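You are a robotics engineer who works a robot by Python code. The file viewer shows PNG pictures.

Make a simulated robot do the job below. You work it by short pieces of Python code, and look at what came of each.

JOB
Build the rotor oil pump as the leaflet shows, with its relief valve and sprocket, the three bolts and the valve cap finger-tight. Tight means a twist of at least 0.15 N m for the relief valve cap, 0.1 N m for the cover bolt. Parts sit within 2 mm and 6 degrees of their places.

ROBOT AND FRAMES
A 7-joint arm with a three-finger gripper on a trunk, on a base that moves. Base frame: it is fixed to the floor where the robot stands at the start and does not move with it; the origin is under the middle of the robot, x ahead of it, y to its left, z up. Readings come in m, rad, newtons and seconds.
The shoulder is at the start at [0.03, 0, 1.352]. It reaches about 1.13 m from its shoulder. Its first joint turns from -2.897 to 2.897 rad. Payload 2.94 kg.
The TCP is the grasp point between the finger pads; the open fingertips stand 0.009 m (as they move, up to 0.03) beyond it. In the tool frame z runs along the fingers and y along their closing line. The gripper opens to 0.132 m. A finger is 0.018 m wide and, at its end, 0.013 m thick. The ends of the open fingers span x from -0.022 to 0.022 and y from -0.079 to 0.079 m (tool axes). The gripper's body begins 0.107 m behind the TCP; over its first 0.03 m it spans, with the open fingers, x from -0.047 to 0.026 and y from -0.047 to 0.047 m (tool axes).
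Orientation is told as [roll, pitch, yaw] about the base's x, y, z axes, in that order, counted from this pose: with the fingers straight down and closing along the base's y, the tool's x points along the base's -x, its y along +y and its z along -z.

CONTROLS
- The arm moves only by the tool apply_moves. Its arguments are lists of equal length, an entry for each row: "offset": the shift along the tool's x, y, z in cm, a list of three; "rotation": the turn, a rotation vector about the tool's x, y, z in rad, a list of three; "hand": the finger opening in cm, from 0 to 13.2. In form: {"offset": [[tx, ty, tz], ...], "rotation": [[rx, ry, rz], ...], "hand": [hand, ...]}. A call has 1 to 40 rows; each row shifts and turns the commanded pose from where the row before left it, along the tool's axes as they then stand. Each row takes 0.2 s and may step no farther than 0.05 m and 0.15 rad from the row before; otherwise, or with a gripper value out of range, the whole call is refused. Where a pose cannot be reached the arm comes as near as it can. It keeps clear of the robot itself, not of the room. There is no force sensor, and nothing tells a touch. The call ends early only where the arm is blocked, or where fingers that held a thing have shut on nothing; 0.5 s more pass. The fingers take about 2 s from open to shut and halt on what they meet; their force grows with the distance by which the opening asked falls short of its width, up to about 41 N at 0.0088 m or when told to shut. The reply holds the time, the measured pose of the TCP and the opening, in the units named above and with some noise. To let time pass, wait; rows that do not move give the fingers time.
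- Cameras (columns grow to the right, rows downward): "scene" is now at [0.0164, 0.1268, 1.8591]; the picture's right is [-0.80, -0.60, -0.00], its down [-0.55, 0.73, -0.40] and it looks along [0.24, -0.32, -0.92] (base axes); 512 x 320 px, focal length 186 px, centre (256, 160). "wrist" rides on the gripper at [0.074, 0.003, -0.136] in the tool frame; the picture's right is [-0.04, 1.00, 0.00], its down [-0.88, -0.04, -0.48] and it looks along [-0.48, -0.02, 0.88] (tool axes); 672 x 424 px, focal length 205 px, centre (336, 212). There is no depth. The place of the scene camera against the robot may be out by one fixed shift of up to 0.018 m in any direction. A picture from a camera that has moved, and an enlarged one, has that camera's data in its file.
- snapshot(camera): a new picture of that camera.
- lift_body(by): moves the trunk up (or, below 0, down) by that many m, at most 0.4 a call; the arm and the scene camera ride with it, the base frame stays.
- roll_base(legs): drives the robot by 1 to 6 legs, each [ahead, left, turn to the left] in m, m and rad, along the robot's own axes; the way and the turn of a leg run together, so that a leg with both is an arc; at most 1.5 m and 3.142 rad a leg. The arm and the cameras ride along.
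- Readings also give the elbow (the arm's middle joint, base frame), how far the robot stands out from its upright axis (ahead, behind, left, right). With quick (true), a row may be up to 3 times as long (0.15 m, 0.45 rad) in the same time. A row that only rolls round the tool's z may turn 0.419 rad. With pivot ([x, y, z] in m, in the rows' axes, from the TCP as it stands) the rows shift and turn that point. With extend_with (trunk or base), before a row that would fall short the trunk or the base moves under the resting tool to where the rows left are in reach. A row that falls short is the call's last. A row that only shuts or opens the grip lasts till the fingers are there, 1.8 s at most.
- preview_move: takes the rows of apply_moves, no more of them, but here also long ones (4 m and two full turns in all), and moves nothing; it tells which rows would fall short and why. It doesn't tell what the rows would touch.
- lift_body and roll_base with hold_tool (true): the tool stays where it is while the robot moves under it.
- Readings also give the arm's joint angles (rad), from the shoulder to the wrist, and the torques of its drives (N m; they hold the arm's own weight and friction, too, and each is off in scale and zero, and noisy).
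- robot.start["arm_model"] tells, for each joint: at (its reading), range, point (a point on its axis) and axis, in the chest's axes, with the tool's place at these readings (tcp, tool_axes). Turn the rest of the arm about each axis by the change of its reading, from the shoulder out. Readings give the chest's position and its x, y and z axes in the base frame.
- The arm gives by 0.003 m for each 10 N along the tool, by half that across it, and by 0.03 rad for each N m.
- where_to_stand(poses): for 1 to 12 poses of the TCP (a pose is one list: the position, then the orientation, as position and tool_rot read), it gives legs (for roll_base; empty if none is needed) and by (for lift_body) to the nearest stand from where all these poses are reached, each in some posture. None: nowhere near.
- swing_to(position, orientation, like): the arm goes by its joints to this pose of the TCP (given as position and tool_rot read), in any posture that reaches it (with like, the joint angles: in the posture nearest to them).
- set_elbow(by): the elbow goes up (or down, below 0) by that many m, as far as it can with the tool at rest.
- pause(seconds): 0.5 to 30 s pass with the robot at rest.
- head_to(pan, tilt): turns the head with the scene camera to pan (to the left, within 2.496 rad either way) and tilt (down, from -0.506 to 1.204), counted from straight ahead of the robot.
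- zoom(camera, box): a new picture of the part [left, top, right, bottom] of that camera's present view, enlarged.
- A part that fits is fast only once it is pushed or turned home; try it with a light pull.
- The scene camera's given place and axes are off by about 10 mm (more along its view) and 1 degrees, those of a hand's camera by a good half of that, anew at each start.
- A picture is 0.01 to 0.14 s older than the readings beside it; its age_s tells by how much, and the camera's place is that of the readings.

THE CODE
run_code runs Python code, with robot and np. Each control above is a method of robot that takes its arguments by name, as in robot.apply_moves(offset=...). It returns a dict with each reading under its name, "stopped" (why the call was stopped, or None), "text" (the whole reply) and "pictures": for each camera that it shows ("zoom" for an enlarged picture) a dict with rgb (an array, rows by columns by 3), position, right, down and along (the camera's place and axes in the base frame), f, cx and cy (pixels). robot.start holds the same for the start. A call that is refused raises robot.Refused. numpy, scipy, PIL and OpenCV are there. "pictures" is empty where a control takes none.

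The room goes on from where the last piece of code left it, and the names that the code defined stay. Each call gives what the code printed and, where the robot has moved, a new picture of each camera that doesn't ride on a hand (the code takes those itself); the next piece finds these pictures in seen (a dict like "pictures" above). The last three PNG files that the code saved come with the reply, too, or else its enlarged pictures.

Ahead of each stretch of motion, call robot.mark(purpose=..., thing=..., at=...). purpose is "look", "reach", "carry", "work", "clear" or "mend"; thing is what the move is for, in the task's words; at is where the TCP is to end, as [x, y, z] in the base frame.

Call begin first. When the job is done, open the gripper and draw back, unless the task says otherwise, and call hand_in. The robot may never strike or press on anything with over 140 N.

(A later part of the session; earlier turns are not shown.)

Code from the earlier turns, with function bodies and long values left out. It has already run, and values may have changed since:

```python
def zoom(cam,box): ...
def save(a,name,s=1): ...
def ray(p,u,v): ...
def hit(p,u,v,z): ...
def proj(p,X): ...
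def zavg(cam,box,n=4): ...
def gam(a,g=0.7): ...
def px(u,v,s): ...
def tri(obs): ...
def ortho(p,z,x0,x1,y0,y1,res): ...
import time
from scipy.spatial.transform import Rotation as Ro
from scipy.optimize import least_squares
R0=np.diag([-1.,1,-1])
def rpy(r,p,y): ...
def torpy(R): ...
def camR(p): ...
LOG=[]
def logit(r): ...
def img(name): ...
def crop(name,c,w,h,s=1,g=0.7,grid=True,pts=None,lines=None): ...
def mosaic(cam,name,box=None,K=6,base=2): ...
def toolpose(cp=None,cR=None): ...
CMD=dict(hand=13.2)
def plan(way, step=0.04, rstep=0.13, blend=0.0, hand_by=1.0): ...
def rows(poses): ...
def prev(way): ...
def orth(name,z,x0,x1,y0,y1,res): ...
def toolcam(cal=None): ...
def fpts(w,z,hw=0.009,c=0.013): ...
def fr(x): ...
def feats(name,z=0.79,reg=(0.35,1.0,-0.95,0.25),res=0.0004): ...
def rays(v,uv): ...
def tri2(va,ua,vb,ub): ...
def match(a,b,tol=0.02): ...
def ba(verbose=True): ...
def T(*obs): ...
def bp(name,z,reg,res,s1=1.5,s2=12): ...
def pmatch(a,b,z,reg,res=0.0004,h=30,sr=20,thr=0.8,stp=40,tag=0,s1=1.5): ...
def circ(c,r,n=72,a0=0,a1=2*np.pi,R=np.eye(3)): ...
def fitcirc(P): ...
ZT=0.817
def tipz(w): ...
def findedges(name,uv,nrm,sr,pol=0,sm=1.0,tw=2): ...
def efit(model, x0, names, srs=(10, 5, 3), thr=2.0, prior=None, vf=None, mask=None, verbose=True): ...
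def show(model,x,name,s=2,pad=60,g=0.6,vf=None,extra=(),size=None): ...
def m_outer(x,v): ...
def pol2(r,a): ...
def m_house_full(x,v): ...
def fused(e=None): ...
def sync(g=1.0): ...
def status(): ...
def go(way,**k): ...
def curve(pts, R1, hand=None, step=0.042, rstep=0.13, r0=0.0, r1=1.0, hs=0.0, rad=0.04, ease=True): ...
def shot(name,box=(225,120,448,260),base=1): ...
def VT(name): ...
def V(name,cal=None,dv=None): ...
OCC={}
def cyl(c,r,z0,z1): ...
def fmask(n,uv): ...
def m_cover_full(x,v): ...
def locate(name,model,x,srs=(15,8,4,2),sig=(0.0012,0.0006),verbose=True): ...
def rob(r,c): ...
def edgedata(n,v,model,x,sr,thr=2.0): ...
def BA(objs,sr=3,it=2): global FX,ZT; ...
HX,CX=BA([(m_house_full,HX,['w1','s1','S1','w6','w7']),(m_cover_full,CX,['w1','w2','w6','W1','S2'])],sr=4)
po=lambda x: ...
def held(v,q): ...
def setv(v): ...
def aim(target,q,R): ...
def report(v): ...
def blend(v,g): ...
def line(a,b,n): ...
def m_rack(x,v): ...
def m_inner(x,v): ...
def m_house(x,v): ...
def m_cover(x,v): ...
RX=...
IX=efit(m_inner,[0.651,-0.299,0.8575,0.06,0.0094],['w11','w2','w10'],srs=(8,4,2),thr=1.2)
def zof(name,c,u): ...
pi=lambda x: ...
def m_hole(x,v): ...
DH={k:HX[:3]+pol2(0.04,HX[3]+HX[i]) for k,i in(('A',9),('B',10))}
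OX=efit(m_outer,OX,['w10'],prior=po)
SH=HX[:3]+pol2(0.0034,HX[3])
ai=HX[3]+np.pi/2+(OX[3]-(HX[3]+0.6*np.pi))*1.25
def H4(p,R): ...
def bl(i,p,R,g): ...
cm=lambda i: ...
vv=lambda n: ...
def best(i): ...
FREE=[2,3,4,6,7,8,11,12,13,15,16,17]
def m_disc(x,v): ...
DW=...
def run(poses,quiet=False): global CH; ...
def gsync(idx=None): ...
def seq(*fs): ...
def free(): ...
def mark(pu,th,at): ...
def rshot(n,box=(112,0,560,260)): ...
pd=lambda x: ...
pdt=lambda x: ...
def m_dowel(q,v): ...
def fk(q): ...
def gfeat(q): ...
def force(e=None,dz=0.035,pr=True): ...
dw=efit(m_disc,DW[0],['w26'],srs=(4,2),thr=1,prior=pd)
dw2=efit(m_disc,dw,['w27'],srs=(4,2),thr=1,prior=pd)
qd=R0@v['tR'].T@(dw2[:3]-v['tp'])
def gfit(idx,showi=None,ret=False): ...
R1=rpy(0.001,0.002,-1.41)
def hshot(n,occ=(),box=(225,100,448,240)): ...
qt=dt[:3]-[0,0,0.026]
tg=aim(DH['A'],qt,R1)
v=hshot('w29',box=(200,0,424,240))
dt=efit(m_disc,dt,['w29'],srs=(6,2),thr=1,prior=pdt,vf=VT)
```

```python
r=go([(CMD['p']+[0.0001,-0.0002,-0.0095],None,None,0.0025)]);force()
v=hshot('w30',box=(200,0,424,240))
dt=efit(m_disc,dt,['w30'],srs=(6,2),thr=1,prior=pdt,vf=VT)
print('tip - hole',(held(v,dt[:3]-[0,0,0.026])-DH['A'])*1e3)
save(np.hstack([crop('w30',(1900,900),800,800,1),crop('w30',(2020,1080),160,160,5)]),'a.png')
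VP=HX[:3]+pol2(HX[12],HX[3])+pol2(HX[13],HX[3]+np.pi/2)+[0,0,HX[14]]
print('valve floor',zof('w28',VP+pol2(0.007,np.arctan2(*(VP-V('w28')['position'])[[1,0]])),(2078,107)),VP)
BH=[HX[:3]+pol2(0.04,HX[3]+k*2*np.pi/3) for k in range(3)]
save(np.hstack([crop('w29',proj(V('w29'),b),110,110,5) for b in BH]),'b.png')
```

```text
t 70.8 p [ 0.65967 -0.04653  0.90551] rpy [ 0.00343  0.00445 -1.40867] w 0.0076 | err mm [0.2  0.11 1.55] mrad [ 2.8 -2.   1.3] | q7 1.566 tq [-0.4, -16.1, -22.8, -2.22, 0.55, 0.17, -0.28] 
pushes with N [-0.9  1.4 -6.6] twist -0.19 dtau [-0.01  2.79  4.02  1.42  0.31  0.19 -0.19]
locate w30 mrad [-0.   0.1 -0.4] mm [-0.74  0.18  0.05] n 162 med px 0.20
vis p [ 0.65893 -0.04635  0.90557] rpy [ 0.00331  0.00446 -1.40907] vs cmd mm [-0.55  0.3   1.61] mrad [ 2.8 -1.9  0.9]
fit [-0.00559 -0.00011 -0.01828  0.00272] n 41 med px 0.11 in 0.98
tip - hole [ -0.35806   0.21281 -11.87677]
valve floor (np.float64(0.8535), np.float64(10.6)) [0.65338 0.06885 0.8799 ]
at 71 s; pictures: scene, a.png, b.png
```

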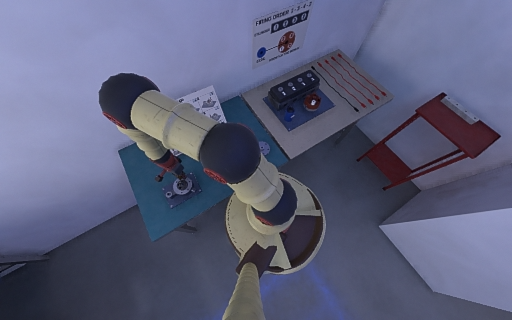

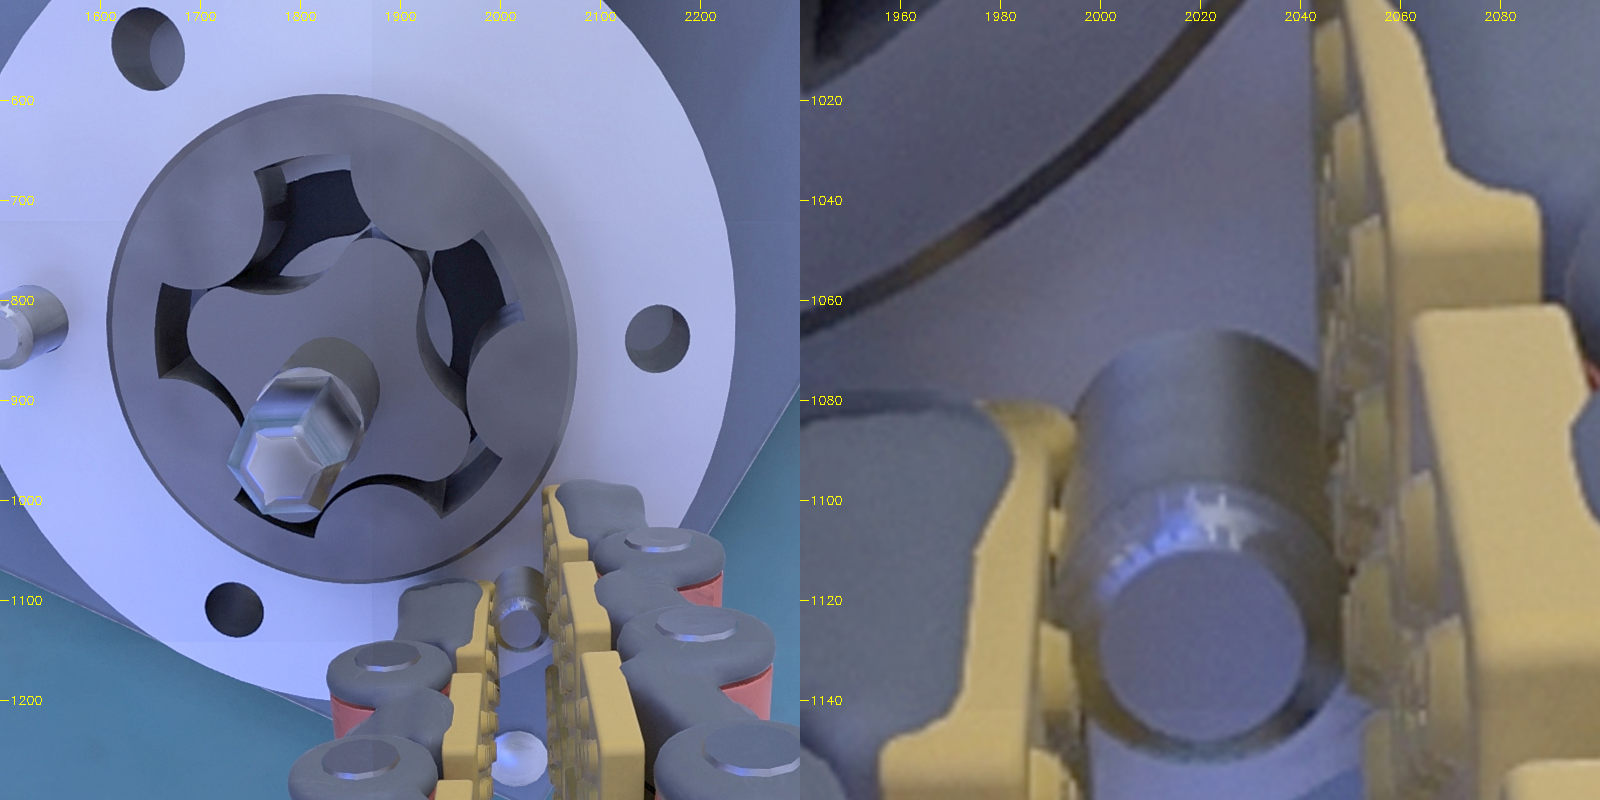

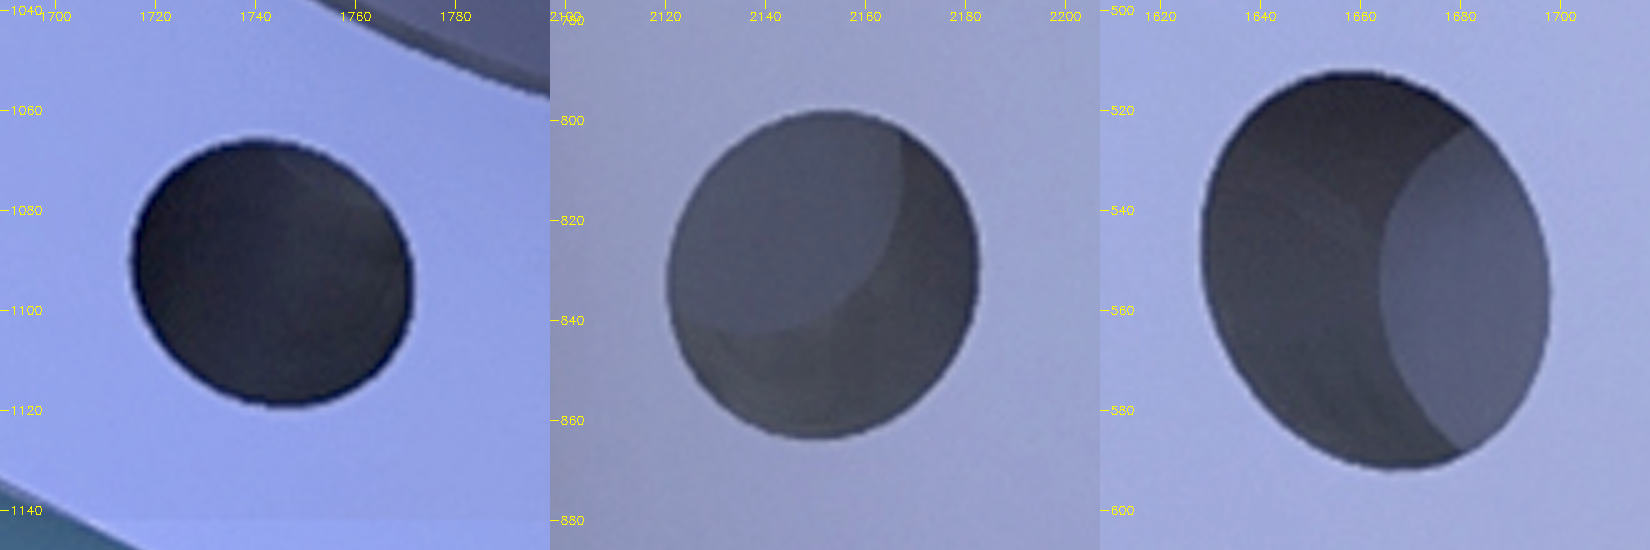

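```python
for b in BH[1:]: efit(m_hole,[*b[:2],0.0042,0.02,HX[2]],['w29'],srs=(6,3,2),thr=0.8,prior=lambda x:[(x[4]-HX[2])/1e-6])
mark('clear','dowel',CMD['p']+[0,0,0.045])
r=run(seq(lambda:plan([(CMD['p']+[0.0,0,0.0016],None,1.8),(CMD['p']+[0,0,0.024],None,1.8,0.008)])));free()
v=hshot('w31',box=(200,0,424,240),occ=[cyl(DH['A'],0.0048,HX[2],HX[2]+0.015)])
x=efit(m_disc,np.r_[DH['A']+[0,0,0.014],0.0027],['w31'],srs=(4,2),thr=1,prior=lambda x:[(x[1]-DH['A'][1])/1e-5]);print('dowel top',(x[:3]-DH['A'])*1e3)
save(crop('w31',(1880,850),900,800,1.2),'b.png')
assert abs(x[2]-DH['A'][2]-0.014)<0.0015
gsync();R1=rpy(0,0,-1.45)
HUB=CX[:3]+pol2(0.0034,CX[3])+[0,0,0.016]
tg=HUB+[0,0,0.029+0.012]
mark('reach','cover',tg-[0,0,0.025])
r=run(curve([[0.66,-0.05,0.955],[0.58,-0.25,0.95],tg+[0,0,0.03],tg],R1,hand=4.4,hs=0.3,rad=0.03));free()
shot('w32',(112,0,560,282),base=2);print(r['joint angles'])
save(crop('w32',(2016,1000),3000,2000,0.5,lines=[proj(V('w32'),c[0]) for c in m_rack(RX,v)+m_cover_full(CX,v)]),'a.png')
```

```text
fit [ 0.67154 -0.00435  0.00422  0.0176   0.87319] n 61 med px 0.07 in 1.00
fit [0.60673 0.02025 0.00421 0.01784 0.87319] n 61 med px 0.07 in 1.00
t 71.9 p [ 0.65747 -0.04637  0.92759] rpy [ 0.00158  0.00108 -1.41119] w 0.0174 | err mm [-2.    0.27 -0.37] mrad [-0.8 -0.7 -1.2] | q7 1.574 tq [-0.8, -18.11, -27.51, -4.16, 0.13, 0.01, -0.07] 
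locate w31 mrad [ 0.2 -0.1  0.6] mm [-0.1   0.42 -0.08] n 173 med px 0.22
vis p [ 0.65737 -0.04595  0.92752] rpy [ 0.00167  0.00121 -1.41058] vs cmd mm [-2.11  0.69 -0.44] mrad [-0.7 -0.8 -0.6]
fit [ 0.65817 -0.04084  0.88809  0.00313] n 41 med px 0.70 in 0.61
dowel top [-0.22154  0.      14.89718]
t 76.9 p [ 0.43303 -0.47231  0.88847] rpy [ 0.00173 -0.00032 -1.45133] w 0.0436 | err mm [-0.19 -0.09 -1.83] mrad [-0.1 -1.8 -1.3] | q7 0.525 tq [-0.87, -17.18, -24.27, -1.95, 0.18, -0.15, -0.08] 
[0.911, 0.469, 0.871, 1.665, 0.016, 0.134, 0.525]
at 77 s; pictures: scene, b.png, a.png
```

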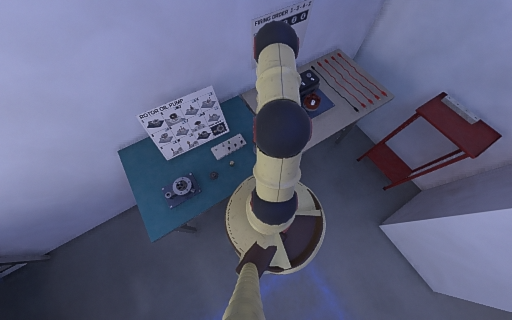

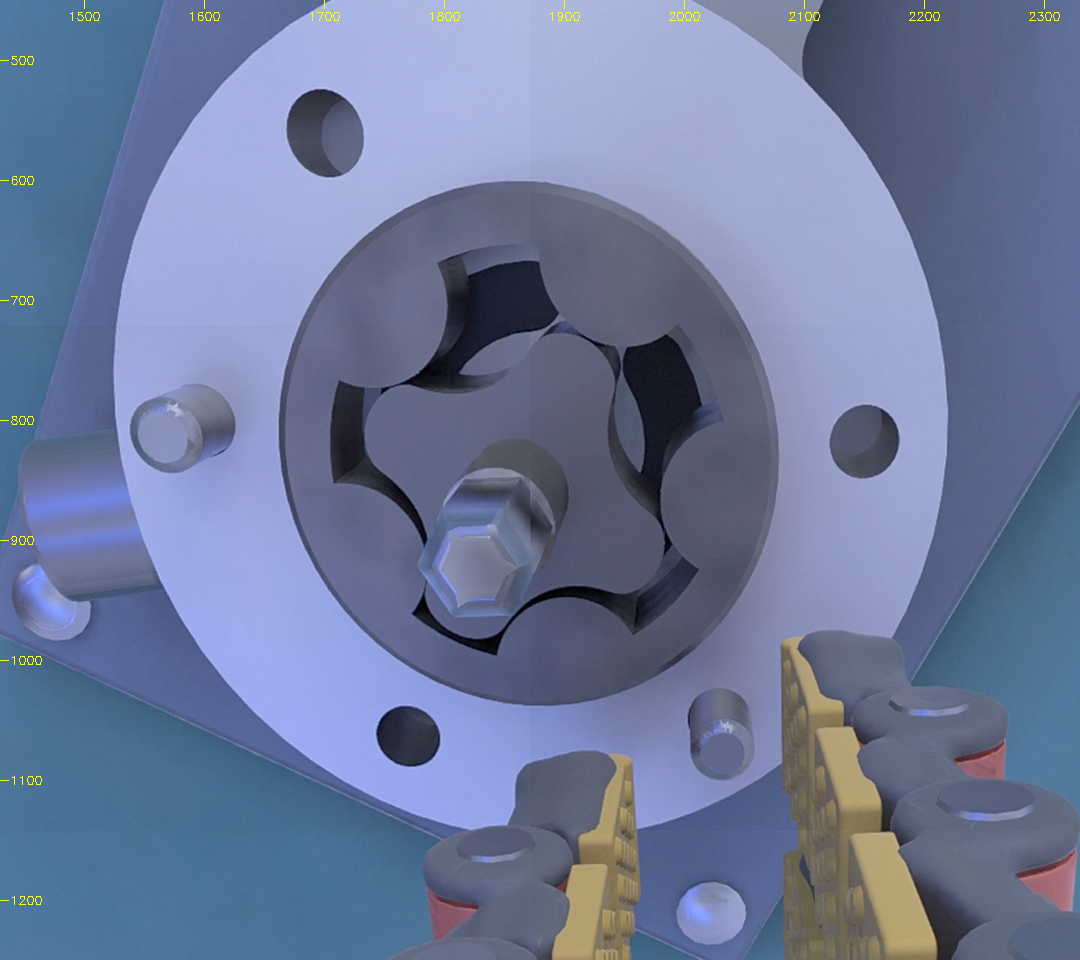

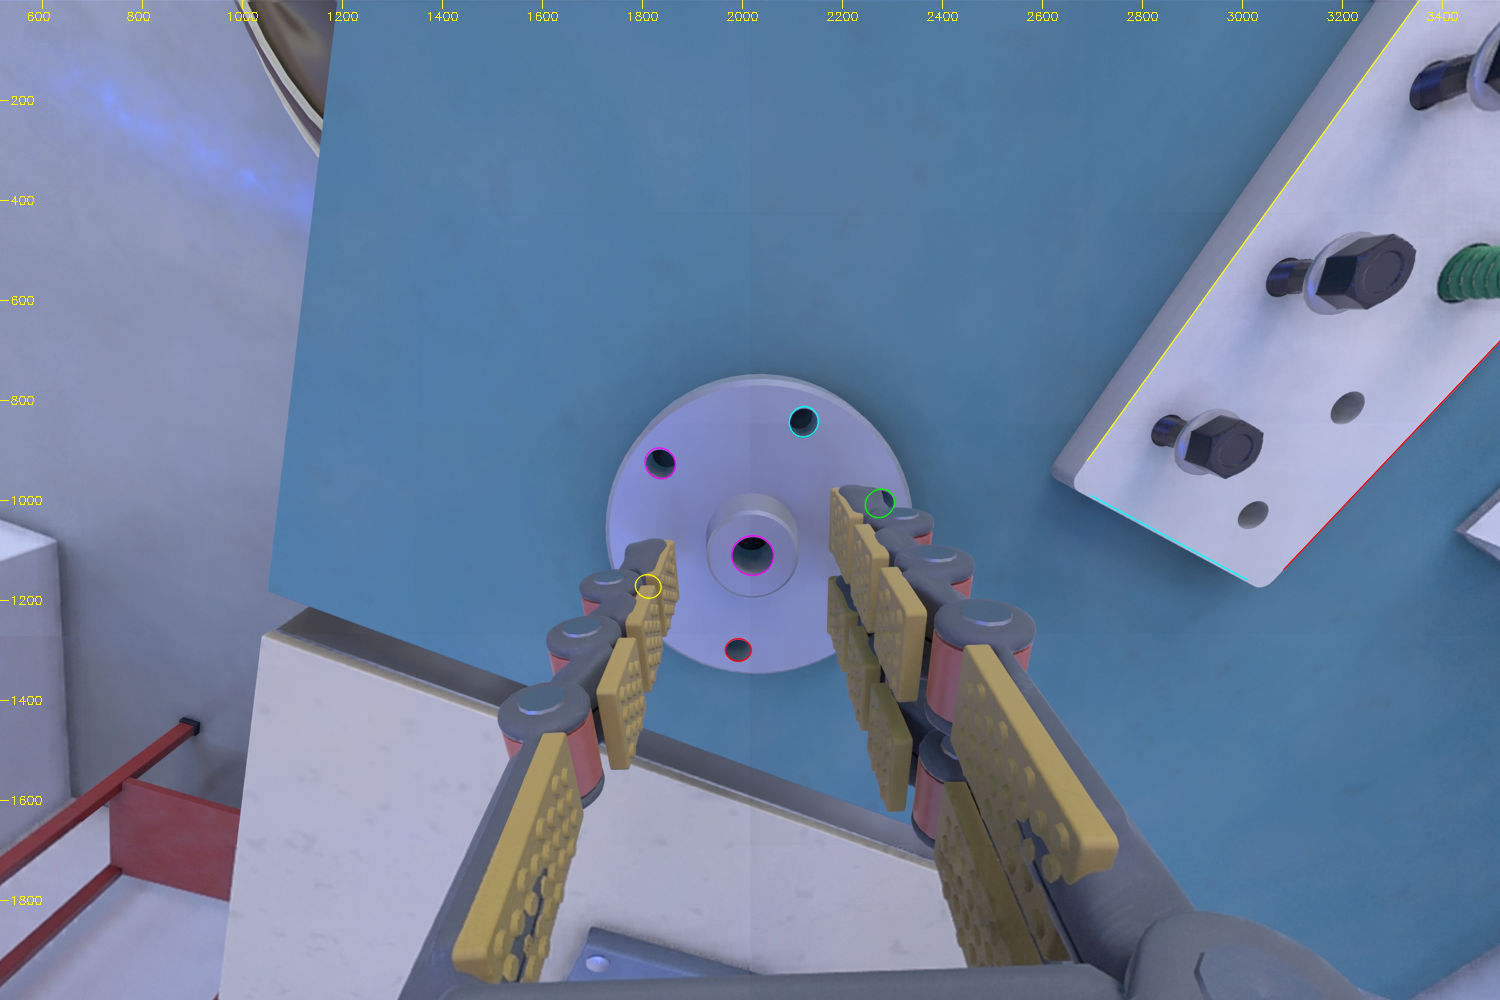

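```python
t=time.time()
locate('w32',m_cover_full,CX)
h,c,RX=BA([(m_house,np.r_[HX[:4],HX[12:16]],['w1','s1','S1','w6','w7','w8','w10','w15','w16','w19','w22','w25','w28','w29','w31']),(m_cover,CX[:4],['w1','w2','w6','W1','S2','w32']),(m_rack,RX,['w2','w11','w10','w1','w12','w14','w20','w21','w26','w27','w32'])],sr=3,it=1)
HX[:4]=h[:4];HX[12:16]=h[4:];CX[:4]=c
DH={k:HX[:3]+pol2(0.04,HX[3]+HX[i]) for k,i in(('A',9),('B',10))};SH=HX[:3]+pol2(0.0034,HX[3])
VP=HX[:3]+pol2(HX[12],HX[3])+pol2(HX[13],HX[3]+np.pi/2)+[0,0,HX[14]];BH=[HX[:3]+pol2(0.04,HX[3]+k*2*np.pi/3) for k in range(3)]
HUB=CX[:3]+pol2(0.0034,CX[3])+[0,0,0.016]
x=efit(m_inner,np.r_[SH+[0,0,0.009],ai,IX[4]],['w19','w31','w25'],mask=lambda n,uv:fmask('w12',uv),srs=(3,2));print('inner',(x[:3]-SH)*1e3);AI=x[3]
x=efit(m_outer,OX,['w19','w31','w25'],mask=lambda n,uv:fmask('w12',uv),srs=(3,2));print('outer',(x[:3]-HX[:3])*1e3)
x=efit(m_disc,np.r_[DH['B']+[0,0,0.014],0.0027],['w31','w25'],srs=(2,2),thr=1);print('dowel B',(x[:3]-DH['B'])*1e3)
v=V('w31');save(np.hstack([crop('w31',proj(v,DH[k]),140,140,4,lines=[proj(v,circ(DH[k]+[0,0,0.014],0.0027))]) for k in 'AB']),'a.png')
print(efit(m_disc,np.r_[HUB,0.013],['w32'],srs=(4,2)),time.time()-t)
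```

```text
locate w32 mrad [ 0.   0.1 -0. ] mm [-0.08  0.47  0.33] n 102 med px 0.12
cal [  1.51641  13.50678  -1.04192  -3.16825   6.50351   4.78101  26.8278    9.17673  12.90736  -0.37622   3.16863  13.98143  -4.34653  11.50779
  -9.96307  -0.03554 817.40254   0.59322   0.48437] 
sd [0.37985 0.41029 0.4223  0.08448 0.08105 0.33935 0.19582 0.04621 0.05826 0.25442 1.05317 1.14128 0.96869 1.12717 1.03494 0.7051  0.34163 0.01693
 0.02698]
S1 [-0.02  0.03  0.07 -0.35  0.1   0.28]
S2 [-0.03  0.02 -0.02  0.1   0.1  -0.09]
W1 [-0.24  0.08 -0.62 -0.52  0.2  -0.04]
s1 [ 0.01 -0.02 -0.06  0.25 -0.22 -0.18]
w1 [ 0.57  1.02 -1.22  0.54 -0.56  0.03]
w10 [ 1.17 -1.28  1.04  0.18 -0.42 -0.46]
w11 [ 0.64  0.12 -0.77  0.13 -0.5   0.01]
w12 [-0.    0.22 -0.61 -0.58 -0.15  0.18]
w14 [ 0.41 -0.23  0.22  0.22  0.1  -0.28]
w15 [ 0.18  0.18 -2.09  0.11 -0.37  0.66]
w16 [ 0.21  0.12  0.31 -0.27  0.01 -0.04]
w19 [ 0.34  0.17 -0.16  0.    0.43  0.1 ]
w2 [ 0.57 -0.36  2.21 -0.03  0.08  0.08]
w20 [-0.17  0.11  0.04  0.02  0.37 -0.27]
w21 [ 0.05 -0.02 -0.4   0.04 -0.33 -0.2 ]
w22 [-0.28  0.08 -0.68  0.23  0.27  0.09]
w25 [-1.05  0.38 -0.21  0.07  0.05 -0.35]
w26 [-0.98 -1.39  0.31 -0.12  0.53 -0.03]
w27 [-0.9   0.29 -0.07 -0.55 -0.04  0.02]
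w28 [ 0.27  0.17  0.96  0.53  0.14 -0.08]
w29 [-0.18  0.2   0.44  0.45 -0.32  0.1 ]
w3 [ 0.36  0.35  0.1   0.24 -0.13 -0.11]
w31 [ 0.17  0.04  0.93 -0.21  0.15 -0.19]
w32 [ 0.11  0.83  0.33 -0.03  0.3   0.53]
w6 [-0.24  0.17  0.77  0.23 -0.23  0.58]
w7 [-0.35 -0.15 -0.23 -0.36  0.47 -0.25]
w8 [-0.09  0.19 -0.52 -0.28 -0.04 -0.08]
[  631.88   -10.92   873.34 -1933.32   -82.03    -7.98     6.1      7.21] 
 sd [0.2  0.14 0.34 0.51 0.04 0.02 0.11 0.01]
[ 435.97 -474.34  833.5  2516.74] 
 sd [0.21 0.16 0.34 0.53]
[ 606.58 -365.09  833.44 -362.79   41.98  104.  ] 
 sd [0.19 0.13 0.34 0.45 0.02 0.04]
fit [ 0.63079 -0.01387  0.88234 -0.36429  0.00933] n 292 med px 0.21 in 0.97
inner [0.10697 0.22774 8.99463]
fit [ 0.63204 -0.01063  0.8824  -0.04261  0.0229   0.02449  0.00908] n 307 med px 0.20 in 0.97
outer [0.15689 0.28588 9.06029]
fit [ 0.59168 -0.01176  0.8874   0.00272] n 80 med px 0.22 in 0.84
dowel B [-0.20969  0.01901 14.056  ]
fit [ 0.48093 -0.84901 -0.14081  0.08679] n 39 med px 0.09 in 1.00
[ 0.48093 -0.84901 -0.14081  0.08679] 20.401963233947754
at 77 s; pictures: a.png
```

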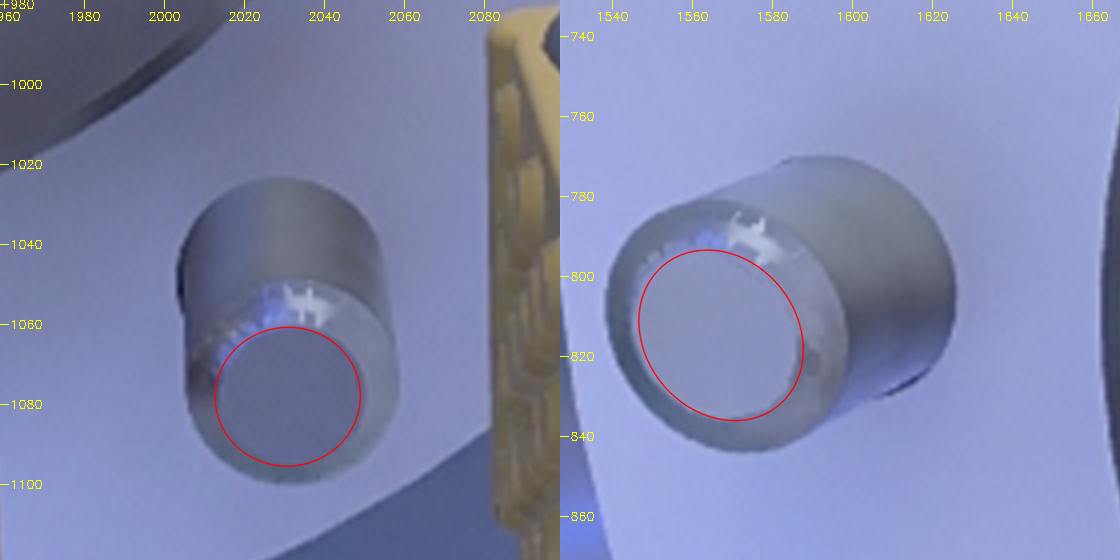

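```python
v=V('w32');blend(v,0.5);tg=aim([HUB[0],HUB[1],0.8665],[0,0.0002,0],R1)
r=go([(tg,R1,3.9,0.008),(tg,R1,1.7)]);force()
shot('w33');v=locate('w33',m_cover_full,CX);report(v)
def m_cov6(x,v):
    R=Ro.from_rotvec([x[4],x[5],0]).as_matrix()
    return [(P@R.T+x[:3],p) for P,p in m_cover_full(np.r_[0,0,0,x[3],CX[4:]]-np.r_[np.zeros(5),8e-5,0,0,0,8e-5,0,0,8e-5],v)]
ct=efit(m_cov6,np.r_[R0@v['tR'].T@(CX[:3]-v['tp']),CX[3]+1.45,0,0],['w33'],vf=VT,mask=fmask)
save(show(m_cov6,ct,'w33',s=1.3,pad=100,vf=VT),'a.png')
```

```text
t 78.8 p [ 0.43267 -0.47341  0.86643] rpy [-0.00227  0.00306 -1.45138] w 0.0277 | err mm [-0.34 -1.04 -0.07] mrad [ 2.8  2.6 -1.4] | q7 0.525 tq [0.03, -17.37, -24.02, -1.9, 0.29, -0.08, -0.13] 
pushes with N [-0.5 -0.6 -1. ] twist -0.05 dtau [ 0.47  0.29  0.21 -0.01  0.06 -0.06 -0.05]
locate w33 mrad [-0.1 -0.1 -0.4] mm [ 0.63 -0.24 -0.32] n 102 med px 0.12
vis p [ 0.4333  -0.47365  0.86611] rpy [-0.00213  0.00299 -1.45177] vs cmd mm [ 0.29 -1.27 -0.39] mrad [ 2.7  2.5 -1.8]
fit [ 0.00107  0.00264 -0.03253  3.96912  0.0015  -0.00216] n 102 med px 0.15 in 0.97
at 79 s; pictures: scene, a.png
```

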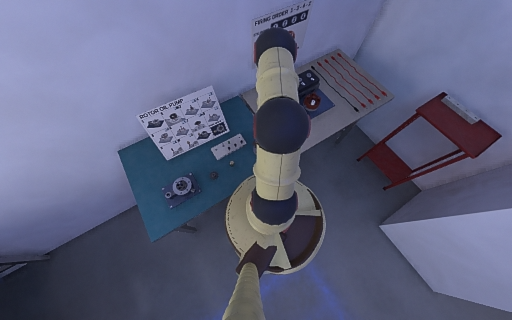

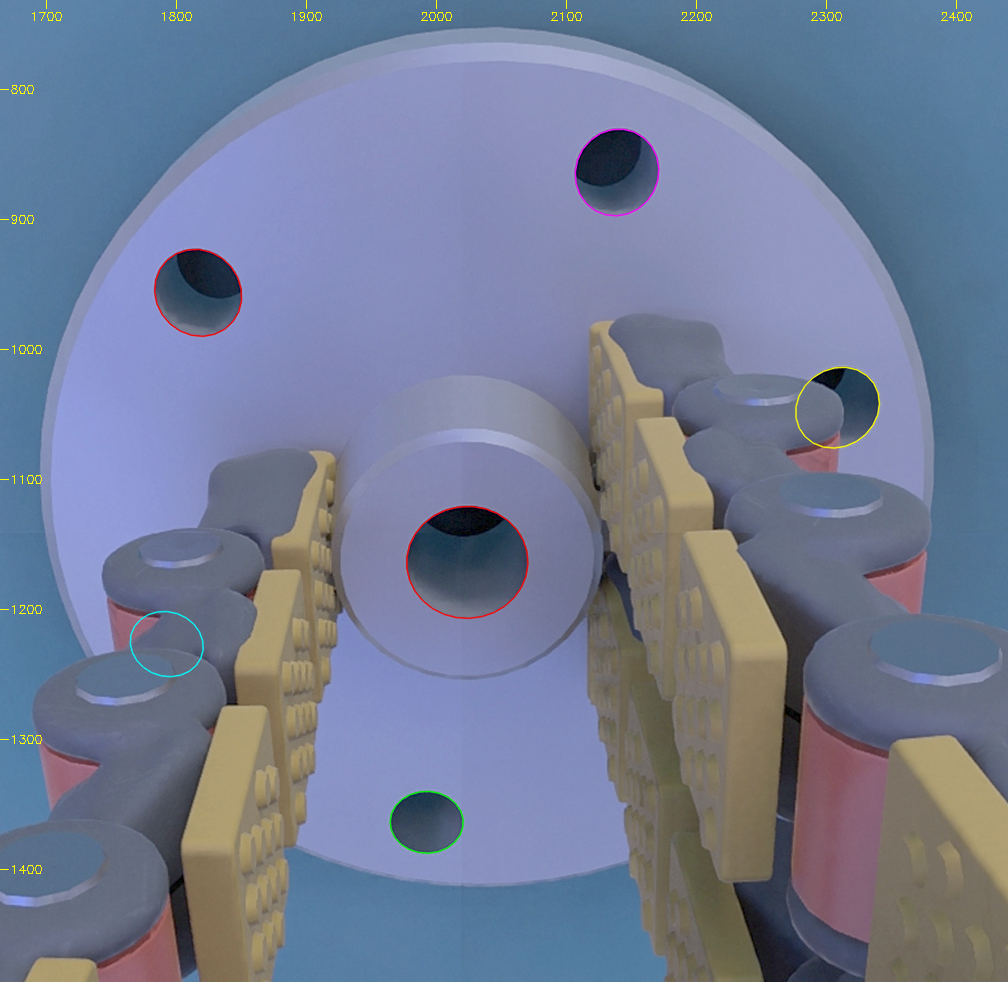

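```python
v=V('w10');sc=[hit(v,*u,ZT+0.012) for u in((1913,585),(2673,915))]+[hit(V('w7'),1617,1165,ZT+0.012)]
print([np.round(Ro.from_rotvec([0,0,-HX[3]]).apply(s_-HX[:3]),4) for s_ in sc])
def m_screws(x,v):
    Q=Ro.from_rotvec([0,0,HX[3]]).as_matrix()
    return [(circ(HX[:3]+Q@[a,b,x[3]],x[4],30),-1) for a in(x[0],x[1]) for b in(x[2],-x[2])]
Q=Ro.from_rotvec([0,0,-HX[3]]);a0=Q.apply(sc[0]-HX[:3]);a1=Q.apply(sc[1]-HX[:3])
SX=efit(m_screws,[a0[0],a1[0],abs(a0[1]),a0[2],0.006],['w7','w10','w28','w31'],mask=lambda n,uv:fmask(n,uv)&(np.linalg.norm(uv-proj(V(n),HX[:3]),axis=1)>380),srs=(8,4,2))
TW=efit(m_disc,np.r_[VP-[0,0,0.008],0.016],['w15','w16','w28'],srs=(8,4,2),mask=fmask);print(TW[:3]-VP)
def m_base(x,v):
    d=v['position']-HX[:3];a=np.arctan2(d[1],d[0])
    return m_screws(SX,v)+[(circ(TW[:3],TW[3],50),-1),(circ(VP,HX[15],30),1),(circ(HX[:3],0.05,40,a-0.7,a+0.7),-1)]
save(np.hstack([show(m_base,None,'w10',s=0.7,size=(1200,1000)),show(m_base,None,'w28',s=0.7,size=(1200,1000))]),'b.png')
gsync();qh=ct[:3]+pol2(0.0034,ct[3])
R1=rpy(-0.0015,0.002,HX[3]-ct[3]+2*np.pi);tg=aim(SH+[0,0,0.049+0.016+0.001],qh,R1);print(torpy(R1),tg)
mark('carry','cover',tg-[0,0,0.05])
r=run(curve([CMD['p']+[0,0,0.09],[0.54,-0.25,0.99],[tg[0],tg[1],0.995],tg],R1,r0=0.08,r1=0.9,rad=0.04));free()
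def bshot(n,occ=(),box=(170,20,504,260),srs=(12,6,3,2)):
    shot(n,box);v=V(n);OCC[n]=[proj(v,o) for o in occ];v=locate(n,m_base,None,srs=srs);report(v);return v
def cshot(n):
    global ct
    shot(n,(170,20,504,260));OCC[n]=[];ct=efit(m_cov6,ct,[n],vf=VT,mask=fmask)
    OCC[n]=[proj(VT(n),cyl(ct,0.0505,ct[2],ct[2]-0.016))];v=locate(n,m_base,None);report(v)
    Rc=v['tR']@R0@Ro.from_rotvec([ct[4],ct[5],0]).as_matrix()@Ro.from_rotvec([0,0,ct[3]-HX[3]]).as_matrix()
    print('cover bottom - housing top mm',np.round((held(v,ct[:3])-Rc[:,2]*0.016-HX[:3])*1e3,2),'mrad',np.round(Ro.from_matrix(Rc).as_rotvec()*1e3,1));return v
v=cshot('w34');force()
save(show(m_base,None,'w34',s=1),'a.png')
```

```text
[array([ 0.0622, -0.0581, -0.0439]), array([-0.1053, -0.0582, -0.0439]), array([ 0.0628,  0.0584, -0.0439])]
fit [ 0.06195 -0.10493  0.05798 -0.04245  0.00595] n 269 med px 0.26 in 0.90
fit [0.65351 0.06866 0.87133 0.01604] n 75 med px 0.14 in 1.00
[ 0.       0.00005 -0.00811]
[-0.0015   0.002    0.38075] [ 0.63192 -0.0137   0.97187]
t 85.4 p [ 0.63064 -0.01285  0.97189] rpy [-0.00245  0.00386  0.38121] w 0.0277 | err mm [-1.28  0.85  0.02] mrad [-1.6  1.4  0.5] | q7 -0.122 tq [0.01, -18.01, -28.36, -4.49, 0.28, -0.09, -0.09] 
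fit [ 0.00099  0.00265 -0.03248  3.9691   0.00086 -0.00175] n 94 med px 0.11 in 1.00
locate w34 mrad [ 0.  -0.6  0.1] mm [0.98 0.05 0.14] n 130 med px 0.36
vis p [ 0.63162 -0.01279  0.97204] rpy [-0.00263  0.00334  0.3813 ] vs cmd mm [-0.3   0.9   0.17] mrad [-1.5  0.8  0.6]
cover bottom - housing top mm [-0.42  0.8  50.2 ] mrad [-2.2  0.8  0.5]
pushes with N [ 0.2 -0.1  1.7] twist -0.01 dtau [ 0.43 -0.87 -1.07 -0.2   0.05 -0.06 -0.01]
at 85 s; pictures: scene, b.png, a.png
```

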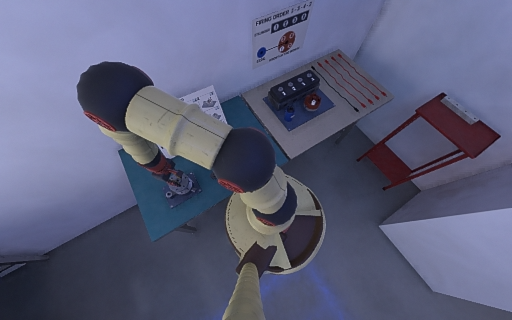

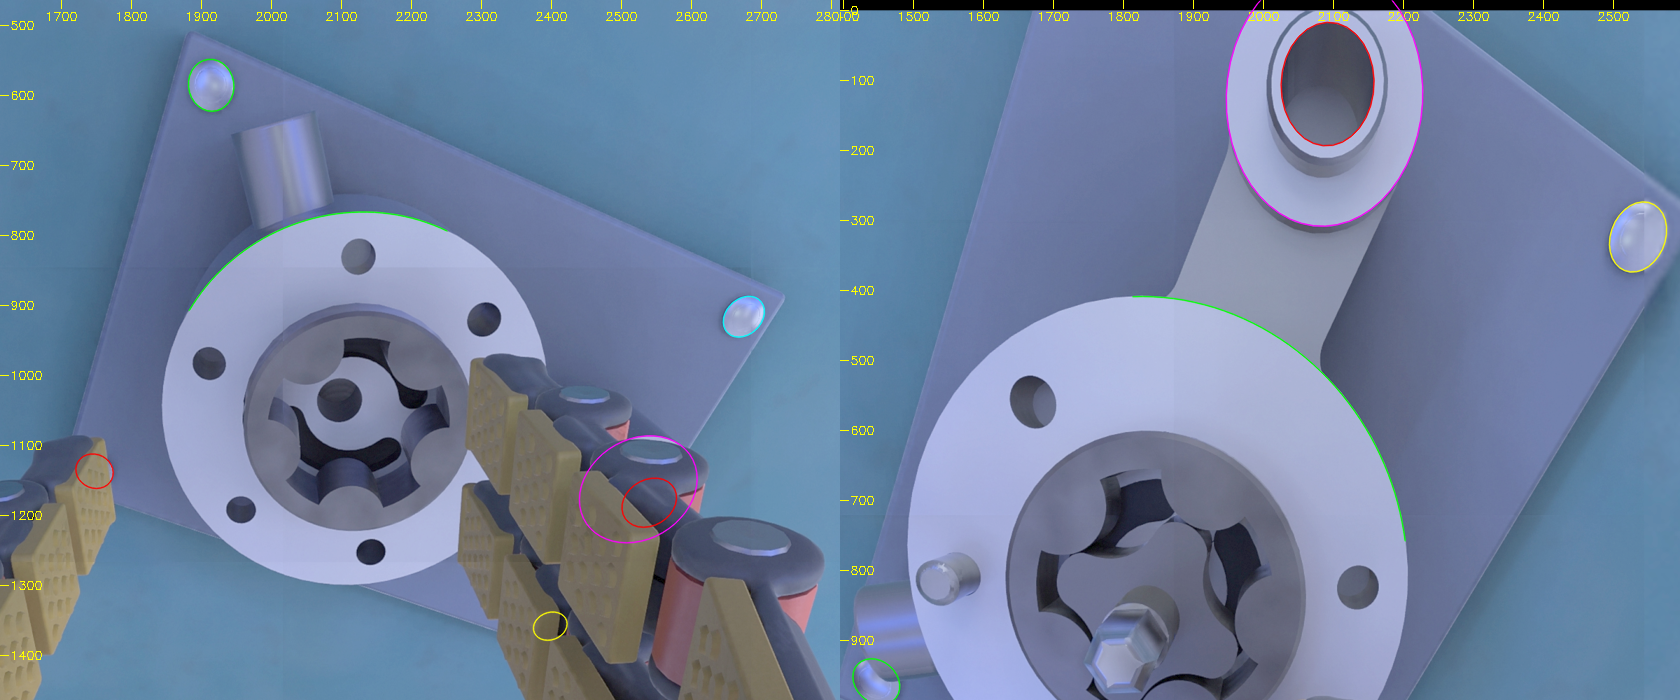

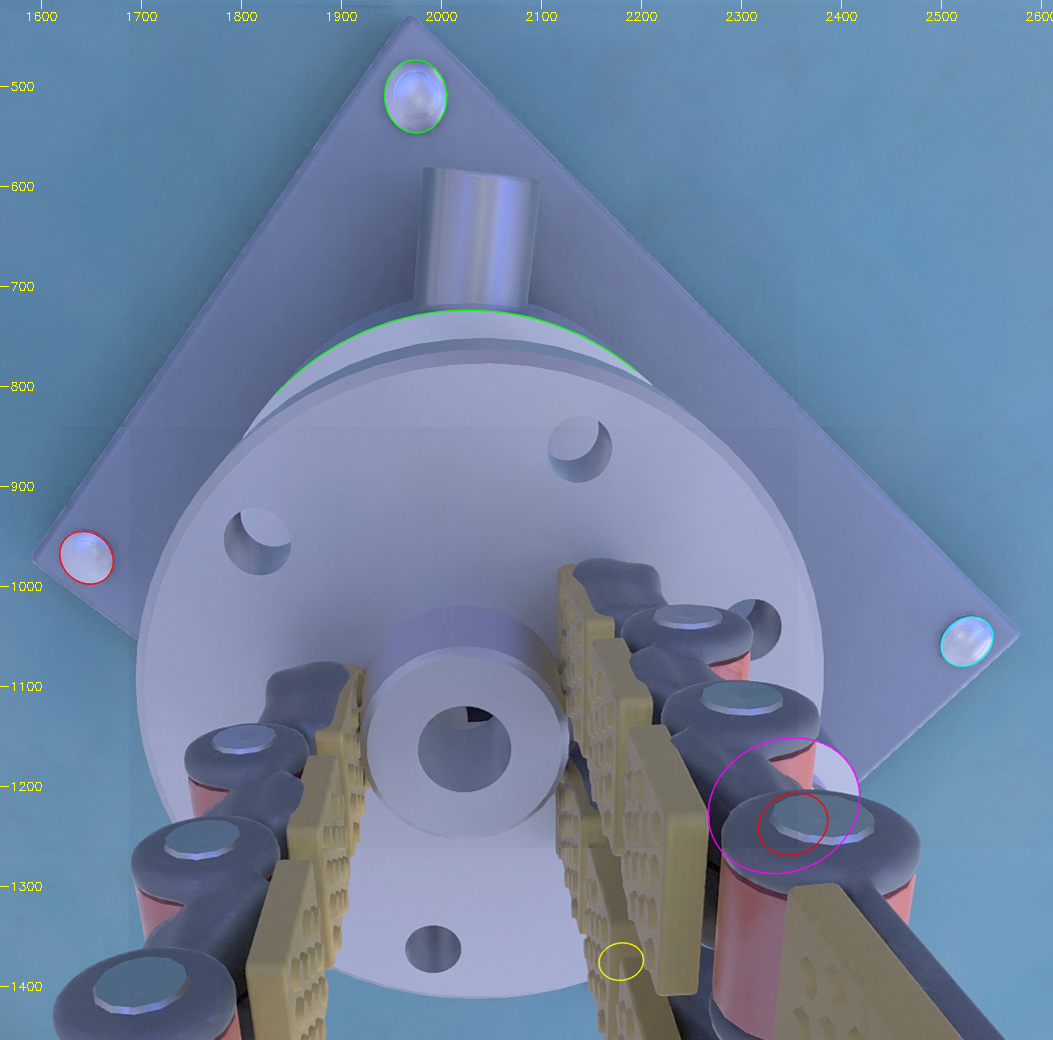

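```python
blend(v,0.55);qb=ct[:3]-[0,0,0.016]
tg=aim(HX[:3]+[0.00005,0.0001,0],qb,R1)
r=go([(tg+[0,0,0.044],R1,None,0.006),(tg+[0,0,0.023],R1,None,0.005)]);F=force()
v=cshot('w35')
```

```text
t 87.2 p [ 0.63165 -0.01349  0.94372] rpy [-0.00427  0.00288  0.38132] w 0.0277 | err mm [-0.41  0.05 -1.11] mrad [-2.9 -0.2  0.6] | q7 -0.12 tq [0.29, -18.66, -28.51, -3.98, 0.33, 0.16, -0.13] 
pushes with N [-0.5 -0.4  3.6] twist -0.05 dtau [ 0.71 -1.04 -1.57 -0.12  0.1   0.19 -0.05]
fit [ 0.001    0.00265 -0.03253  3.96894  0.00085 -0.00193] n 102 med px 0.12 in 1.00
locate w35 mrad [0.2 0.  0.1] mm [-0.33  0.01  0.39] n 120 med px 0.37
vis p [ 0.63133 -0.01349  0.94411] rpy [-0.00402  0.00283  0.38139] vs cmd mm [-0.74  0.06 -0.72] mrad [-2.6 -0.2  0.6]
cover bottom - housing top mm [-0.65  0.06 22.22] mrad [-3.3 -0.3  0.5]
at 87 s; pictures: scene, 652_zoom.png, 653_zoom.png, 654_zoom.png
```

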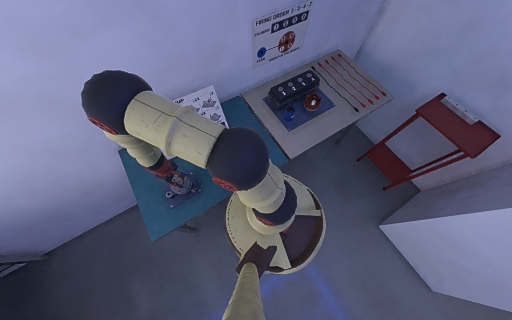

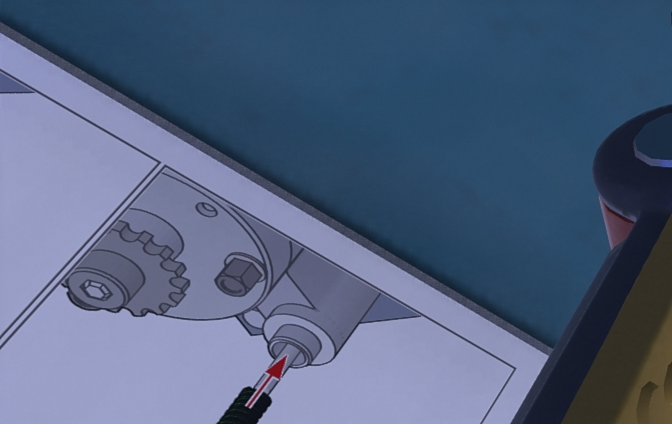

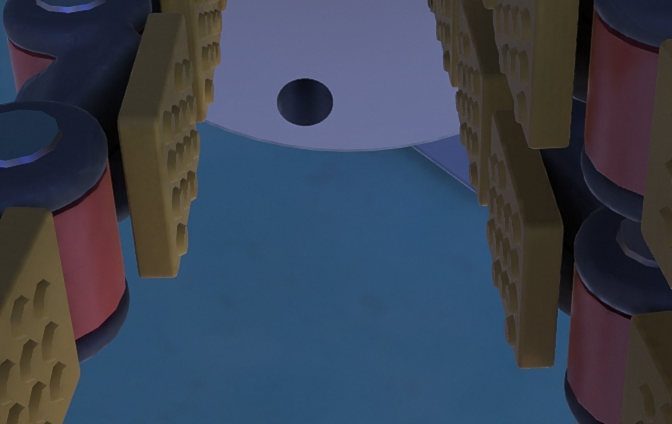

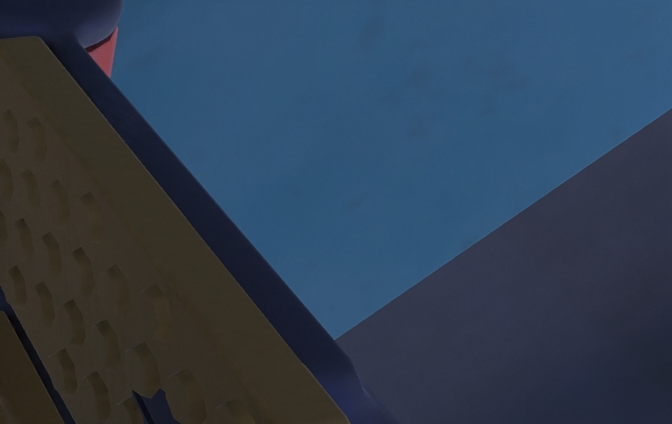

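```python
blend(v,0.55)
r=go([(tg+[0,0,0.020],R1,None,0.002),(tg+[0,0,0.011],R1,None,0.003)]);F=force()
v=cshot('w36');save(crop('w36',(2030,1050),800,750,1.2),'a.png')
```

```text
t 88.3 p [ 0.63197 -0.01383  0.94183] rpy [0.00198 0.00482 0.3816 ] w 0.0277 | err mm [-0.1  -0.29  9.  ] mrad [2.2 3.9 0.8] | q7 -0.138 tq [-1.35, -11.06, -18.53, -3.61, 0.17, -2.56, -0.08] 
pushes with N [  7.1   2.4 -28. ] twist 0.00 dtau [-0.93  6.78  8.48  0.28 -0.06 -2.53  0.  ]
fit [ 0.00099  0.00265 -0.03244  3.96945  0.00626 -0.00321] n 102 med px 0.12 in 1.00
locate w36 mrad [-0.1 -0.4  0.3] mm [ 0.38 -0.31  0.33] n 125 med px 0.37
vis p [ 0.63234 -0.01414  0.94216] rpy [0.00174 0.00451 0.38188] vs cmd mm [ 0.28 -0.6   9.33] mrad [2.1 3.5 1.1]
cover bottom - housing top mm [ 0.17 -0.28 20.37] mrad [6.9 4.2 1.4]
at 88 s; pictures: scene, a.png
```

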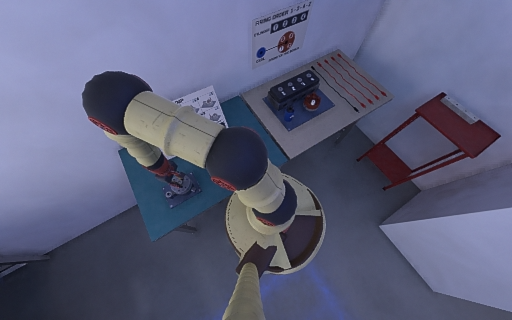

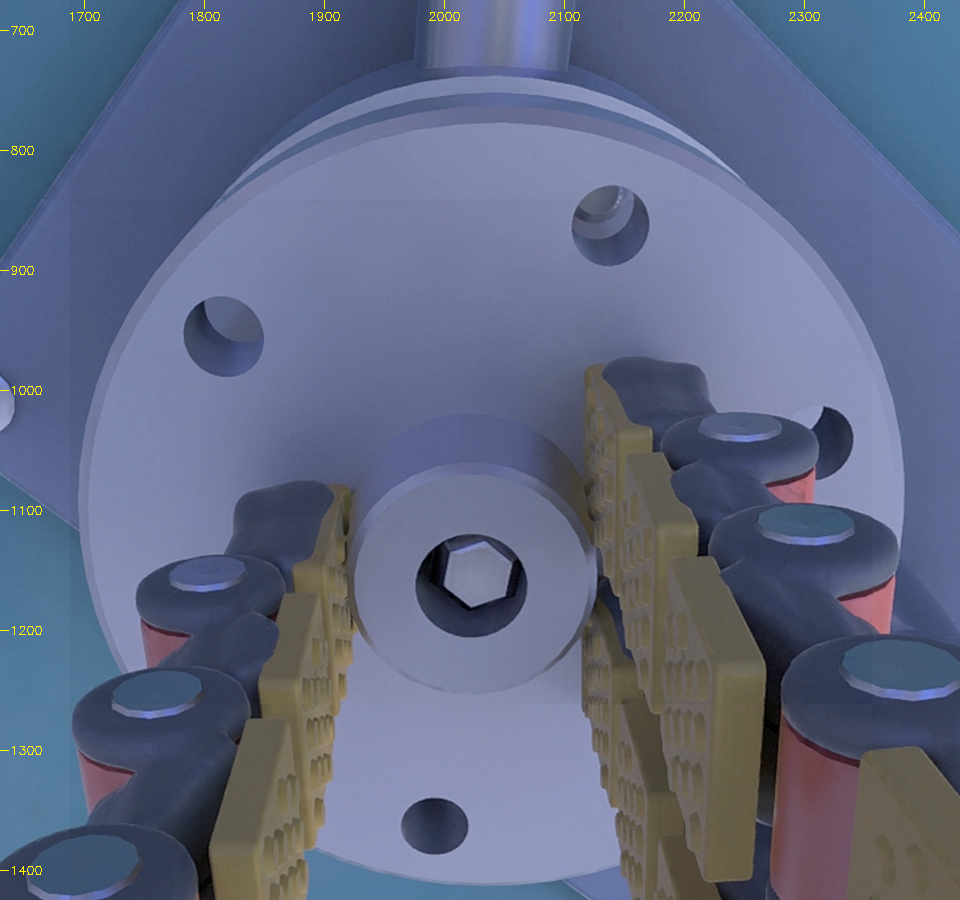

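```python
def hexa(c,af,a,R=np.eye(3),n=8,m=0.12):
    P=[np.asarray(c)+R@pol2(af/np.sqrt(3),a+k*np.pi/3) for k in range(7)]
    return [line(P[k]+(P[k+1]-P[k])*m,P[k+1]-(P[k+1]-P[k])*m,n) for k in range(6)]
def m_hex(x,v): return [(L,0) for L in hexa(x[:3],x[4],x[3])]
def m_hexb(x,v): return [(L,-1) for L in hexa(x[:3],x[4],x[3])]
ph=lambda x:[(x[2]-SH[2]-0.049)/1e-5]
for n in ('w35','w36'):
    hx=efit(m_hexb,np.r_[SH+[0,0.0003,0.049],AI+np.pi/2,0.0076],[n],srs=(5,2),prior=ph);print((hx[:3]-SH)*1e3)
Rc=Ro.from_rotvec([ct[4],ct[5],0]).as_matrix()
for dz in(0.016,-0.007): print('bore',(held(v,ct[:3]+Rc@(pol2(0.0034,ct[3])+[0,0,dz]))-SH)*1e3)
save(np.hstack([show(m_hexb,hx,n,s=5,size=(140,140)) for n in('w35','w36')]),'a.png')
```

```text
fit [ 0.63057 -0.01384  0.92234  1.20295  0.00721] n 49 med px 0.08 in 1.00
[-0.11195  0.25847 49.     ]
fit [ 0.63068 -0.01389  0.92234  1.20568  0.00719] n 49 med px 0.07 in 1.00
[ 0.00361  0.2052  49.     ]
bore [ 0.30571 -0.50739 52.35553]
bore [ 0.2095  -0.34794 29.35629]
at 88 s; pictures: a.png
```

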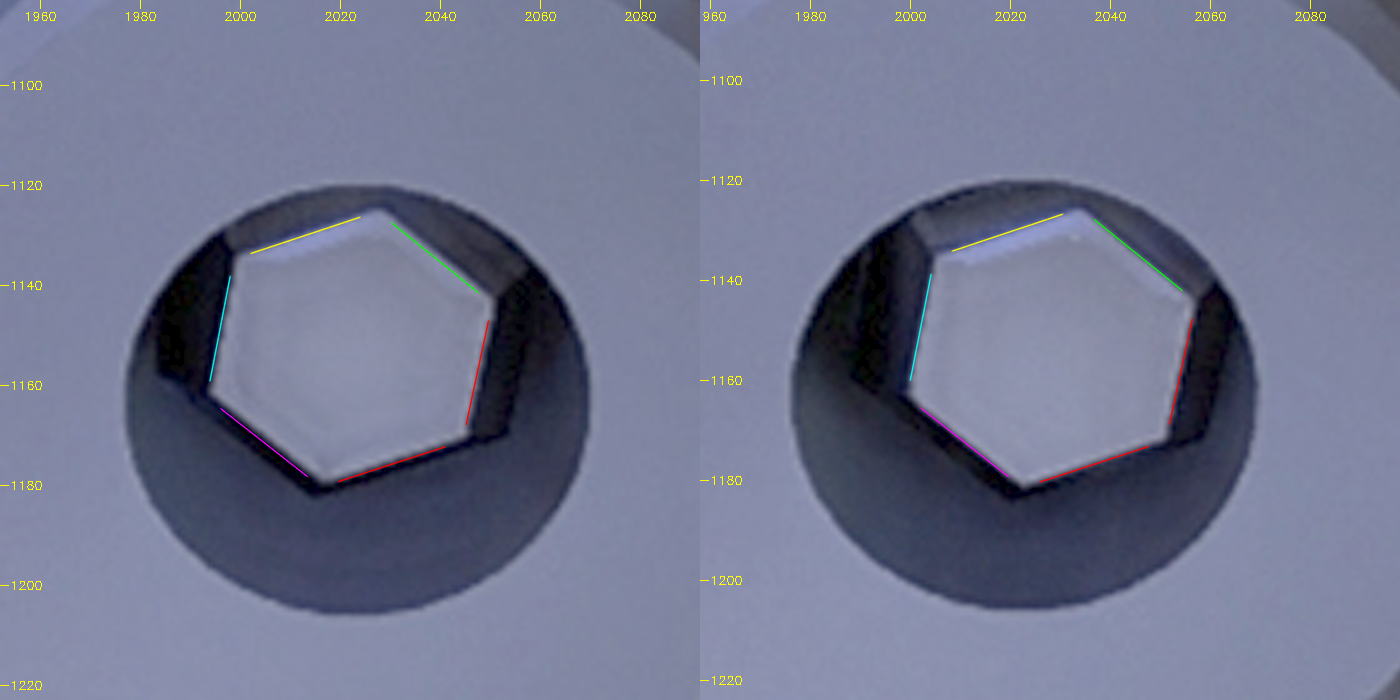

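```python
p=CMD['p'].copy();R1=Ro.from_rotvec([-0.004,-0.002,0]).as_matrix()@R1
r=go([(p+[-0.0003,0.0004,0.0075],R1,None,0.004),(p+[-0.0004,0.0010,0.0075],R1,None,0.004),(p+[-0.0004,0.0008,0.006],R1,None,0.004)]);F=force()
v=cshot('w37');save(crop('w37',(2030,1050),800,750,1.2),'a.png')
```

```text
t 89.4 p [ 0.63219 -0.01201  0.93908] rpy [-0.00386  0.00493  0.38141] w 0.0277 | err mm [0.52 0.74 0.25] mrad [0.7 3.8 0.7] | q7 -0.113 tq [-0.19, -18.87, -28.12, -4.04, 0.26, 0.03, -0.07] 
pushes with N [-0.2 -0.2  2.9] twist 0.01 dtau [ 0.23 -1.17 -1.25 -0.25  0.03  0.06  0.01]
fit [ 0.001    0.00266 -0.0324   3.96986  0.00745 -0.00408] n 102 med px 0.16 in 1.00
locate w37 mrad [ 0.3 -0.   0.1] mm [-0.59  0.15  0.07] n 121 med px 0.40
vis p [ 0.6316  -0.01186  0.93915] rpy [-0.00364  0.00479  0.38149] vs cmd mm [-0.07  0.89  0.32] mrad [1.  3.8 0.7]
cover bottom - housing top mm [-0.48  1.79 17.39] mrad [3.3 2.1 1.5]
at 89 s; pictures: scene, a.png
```

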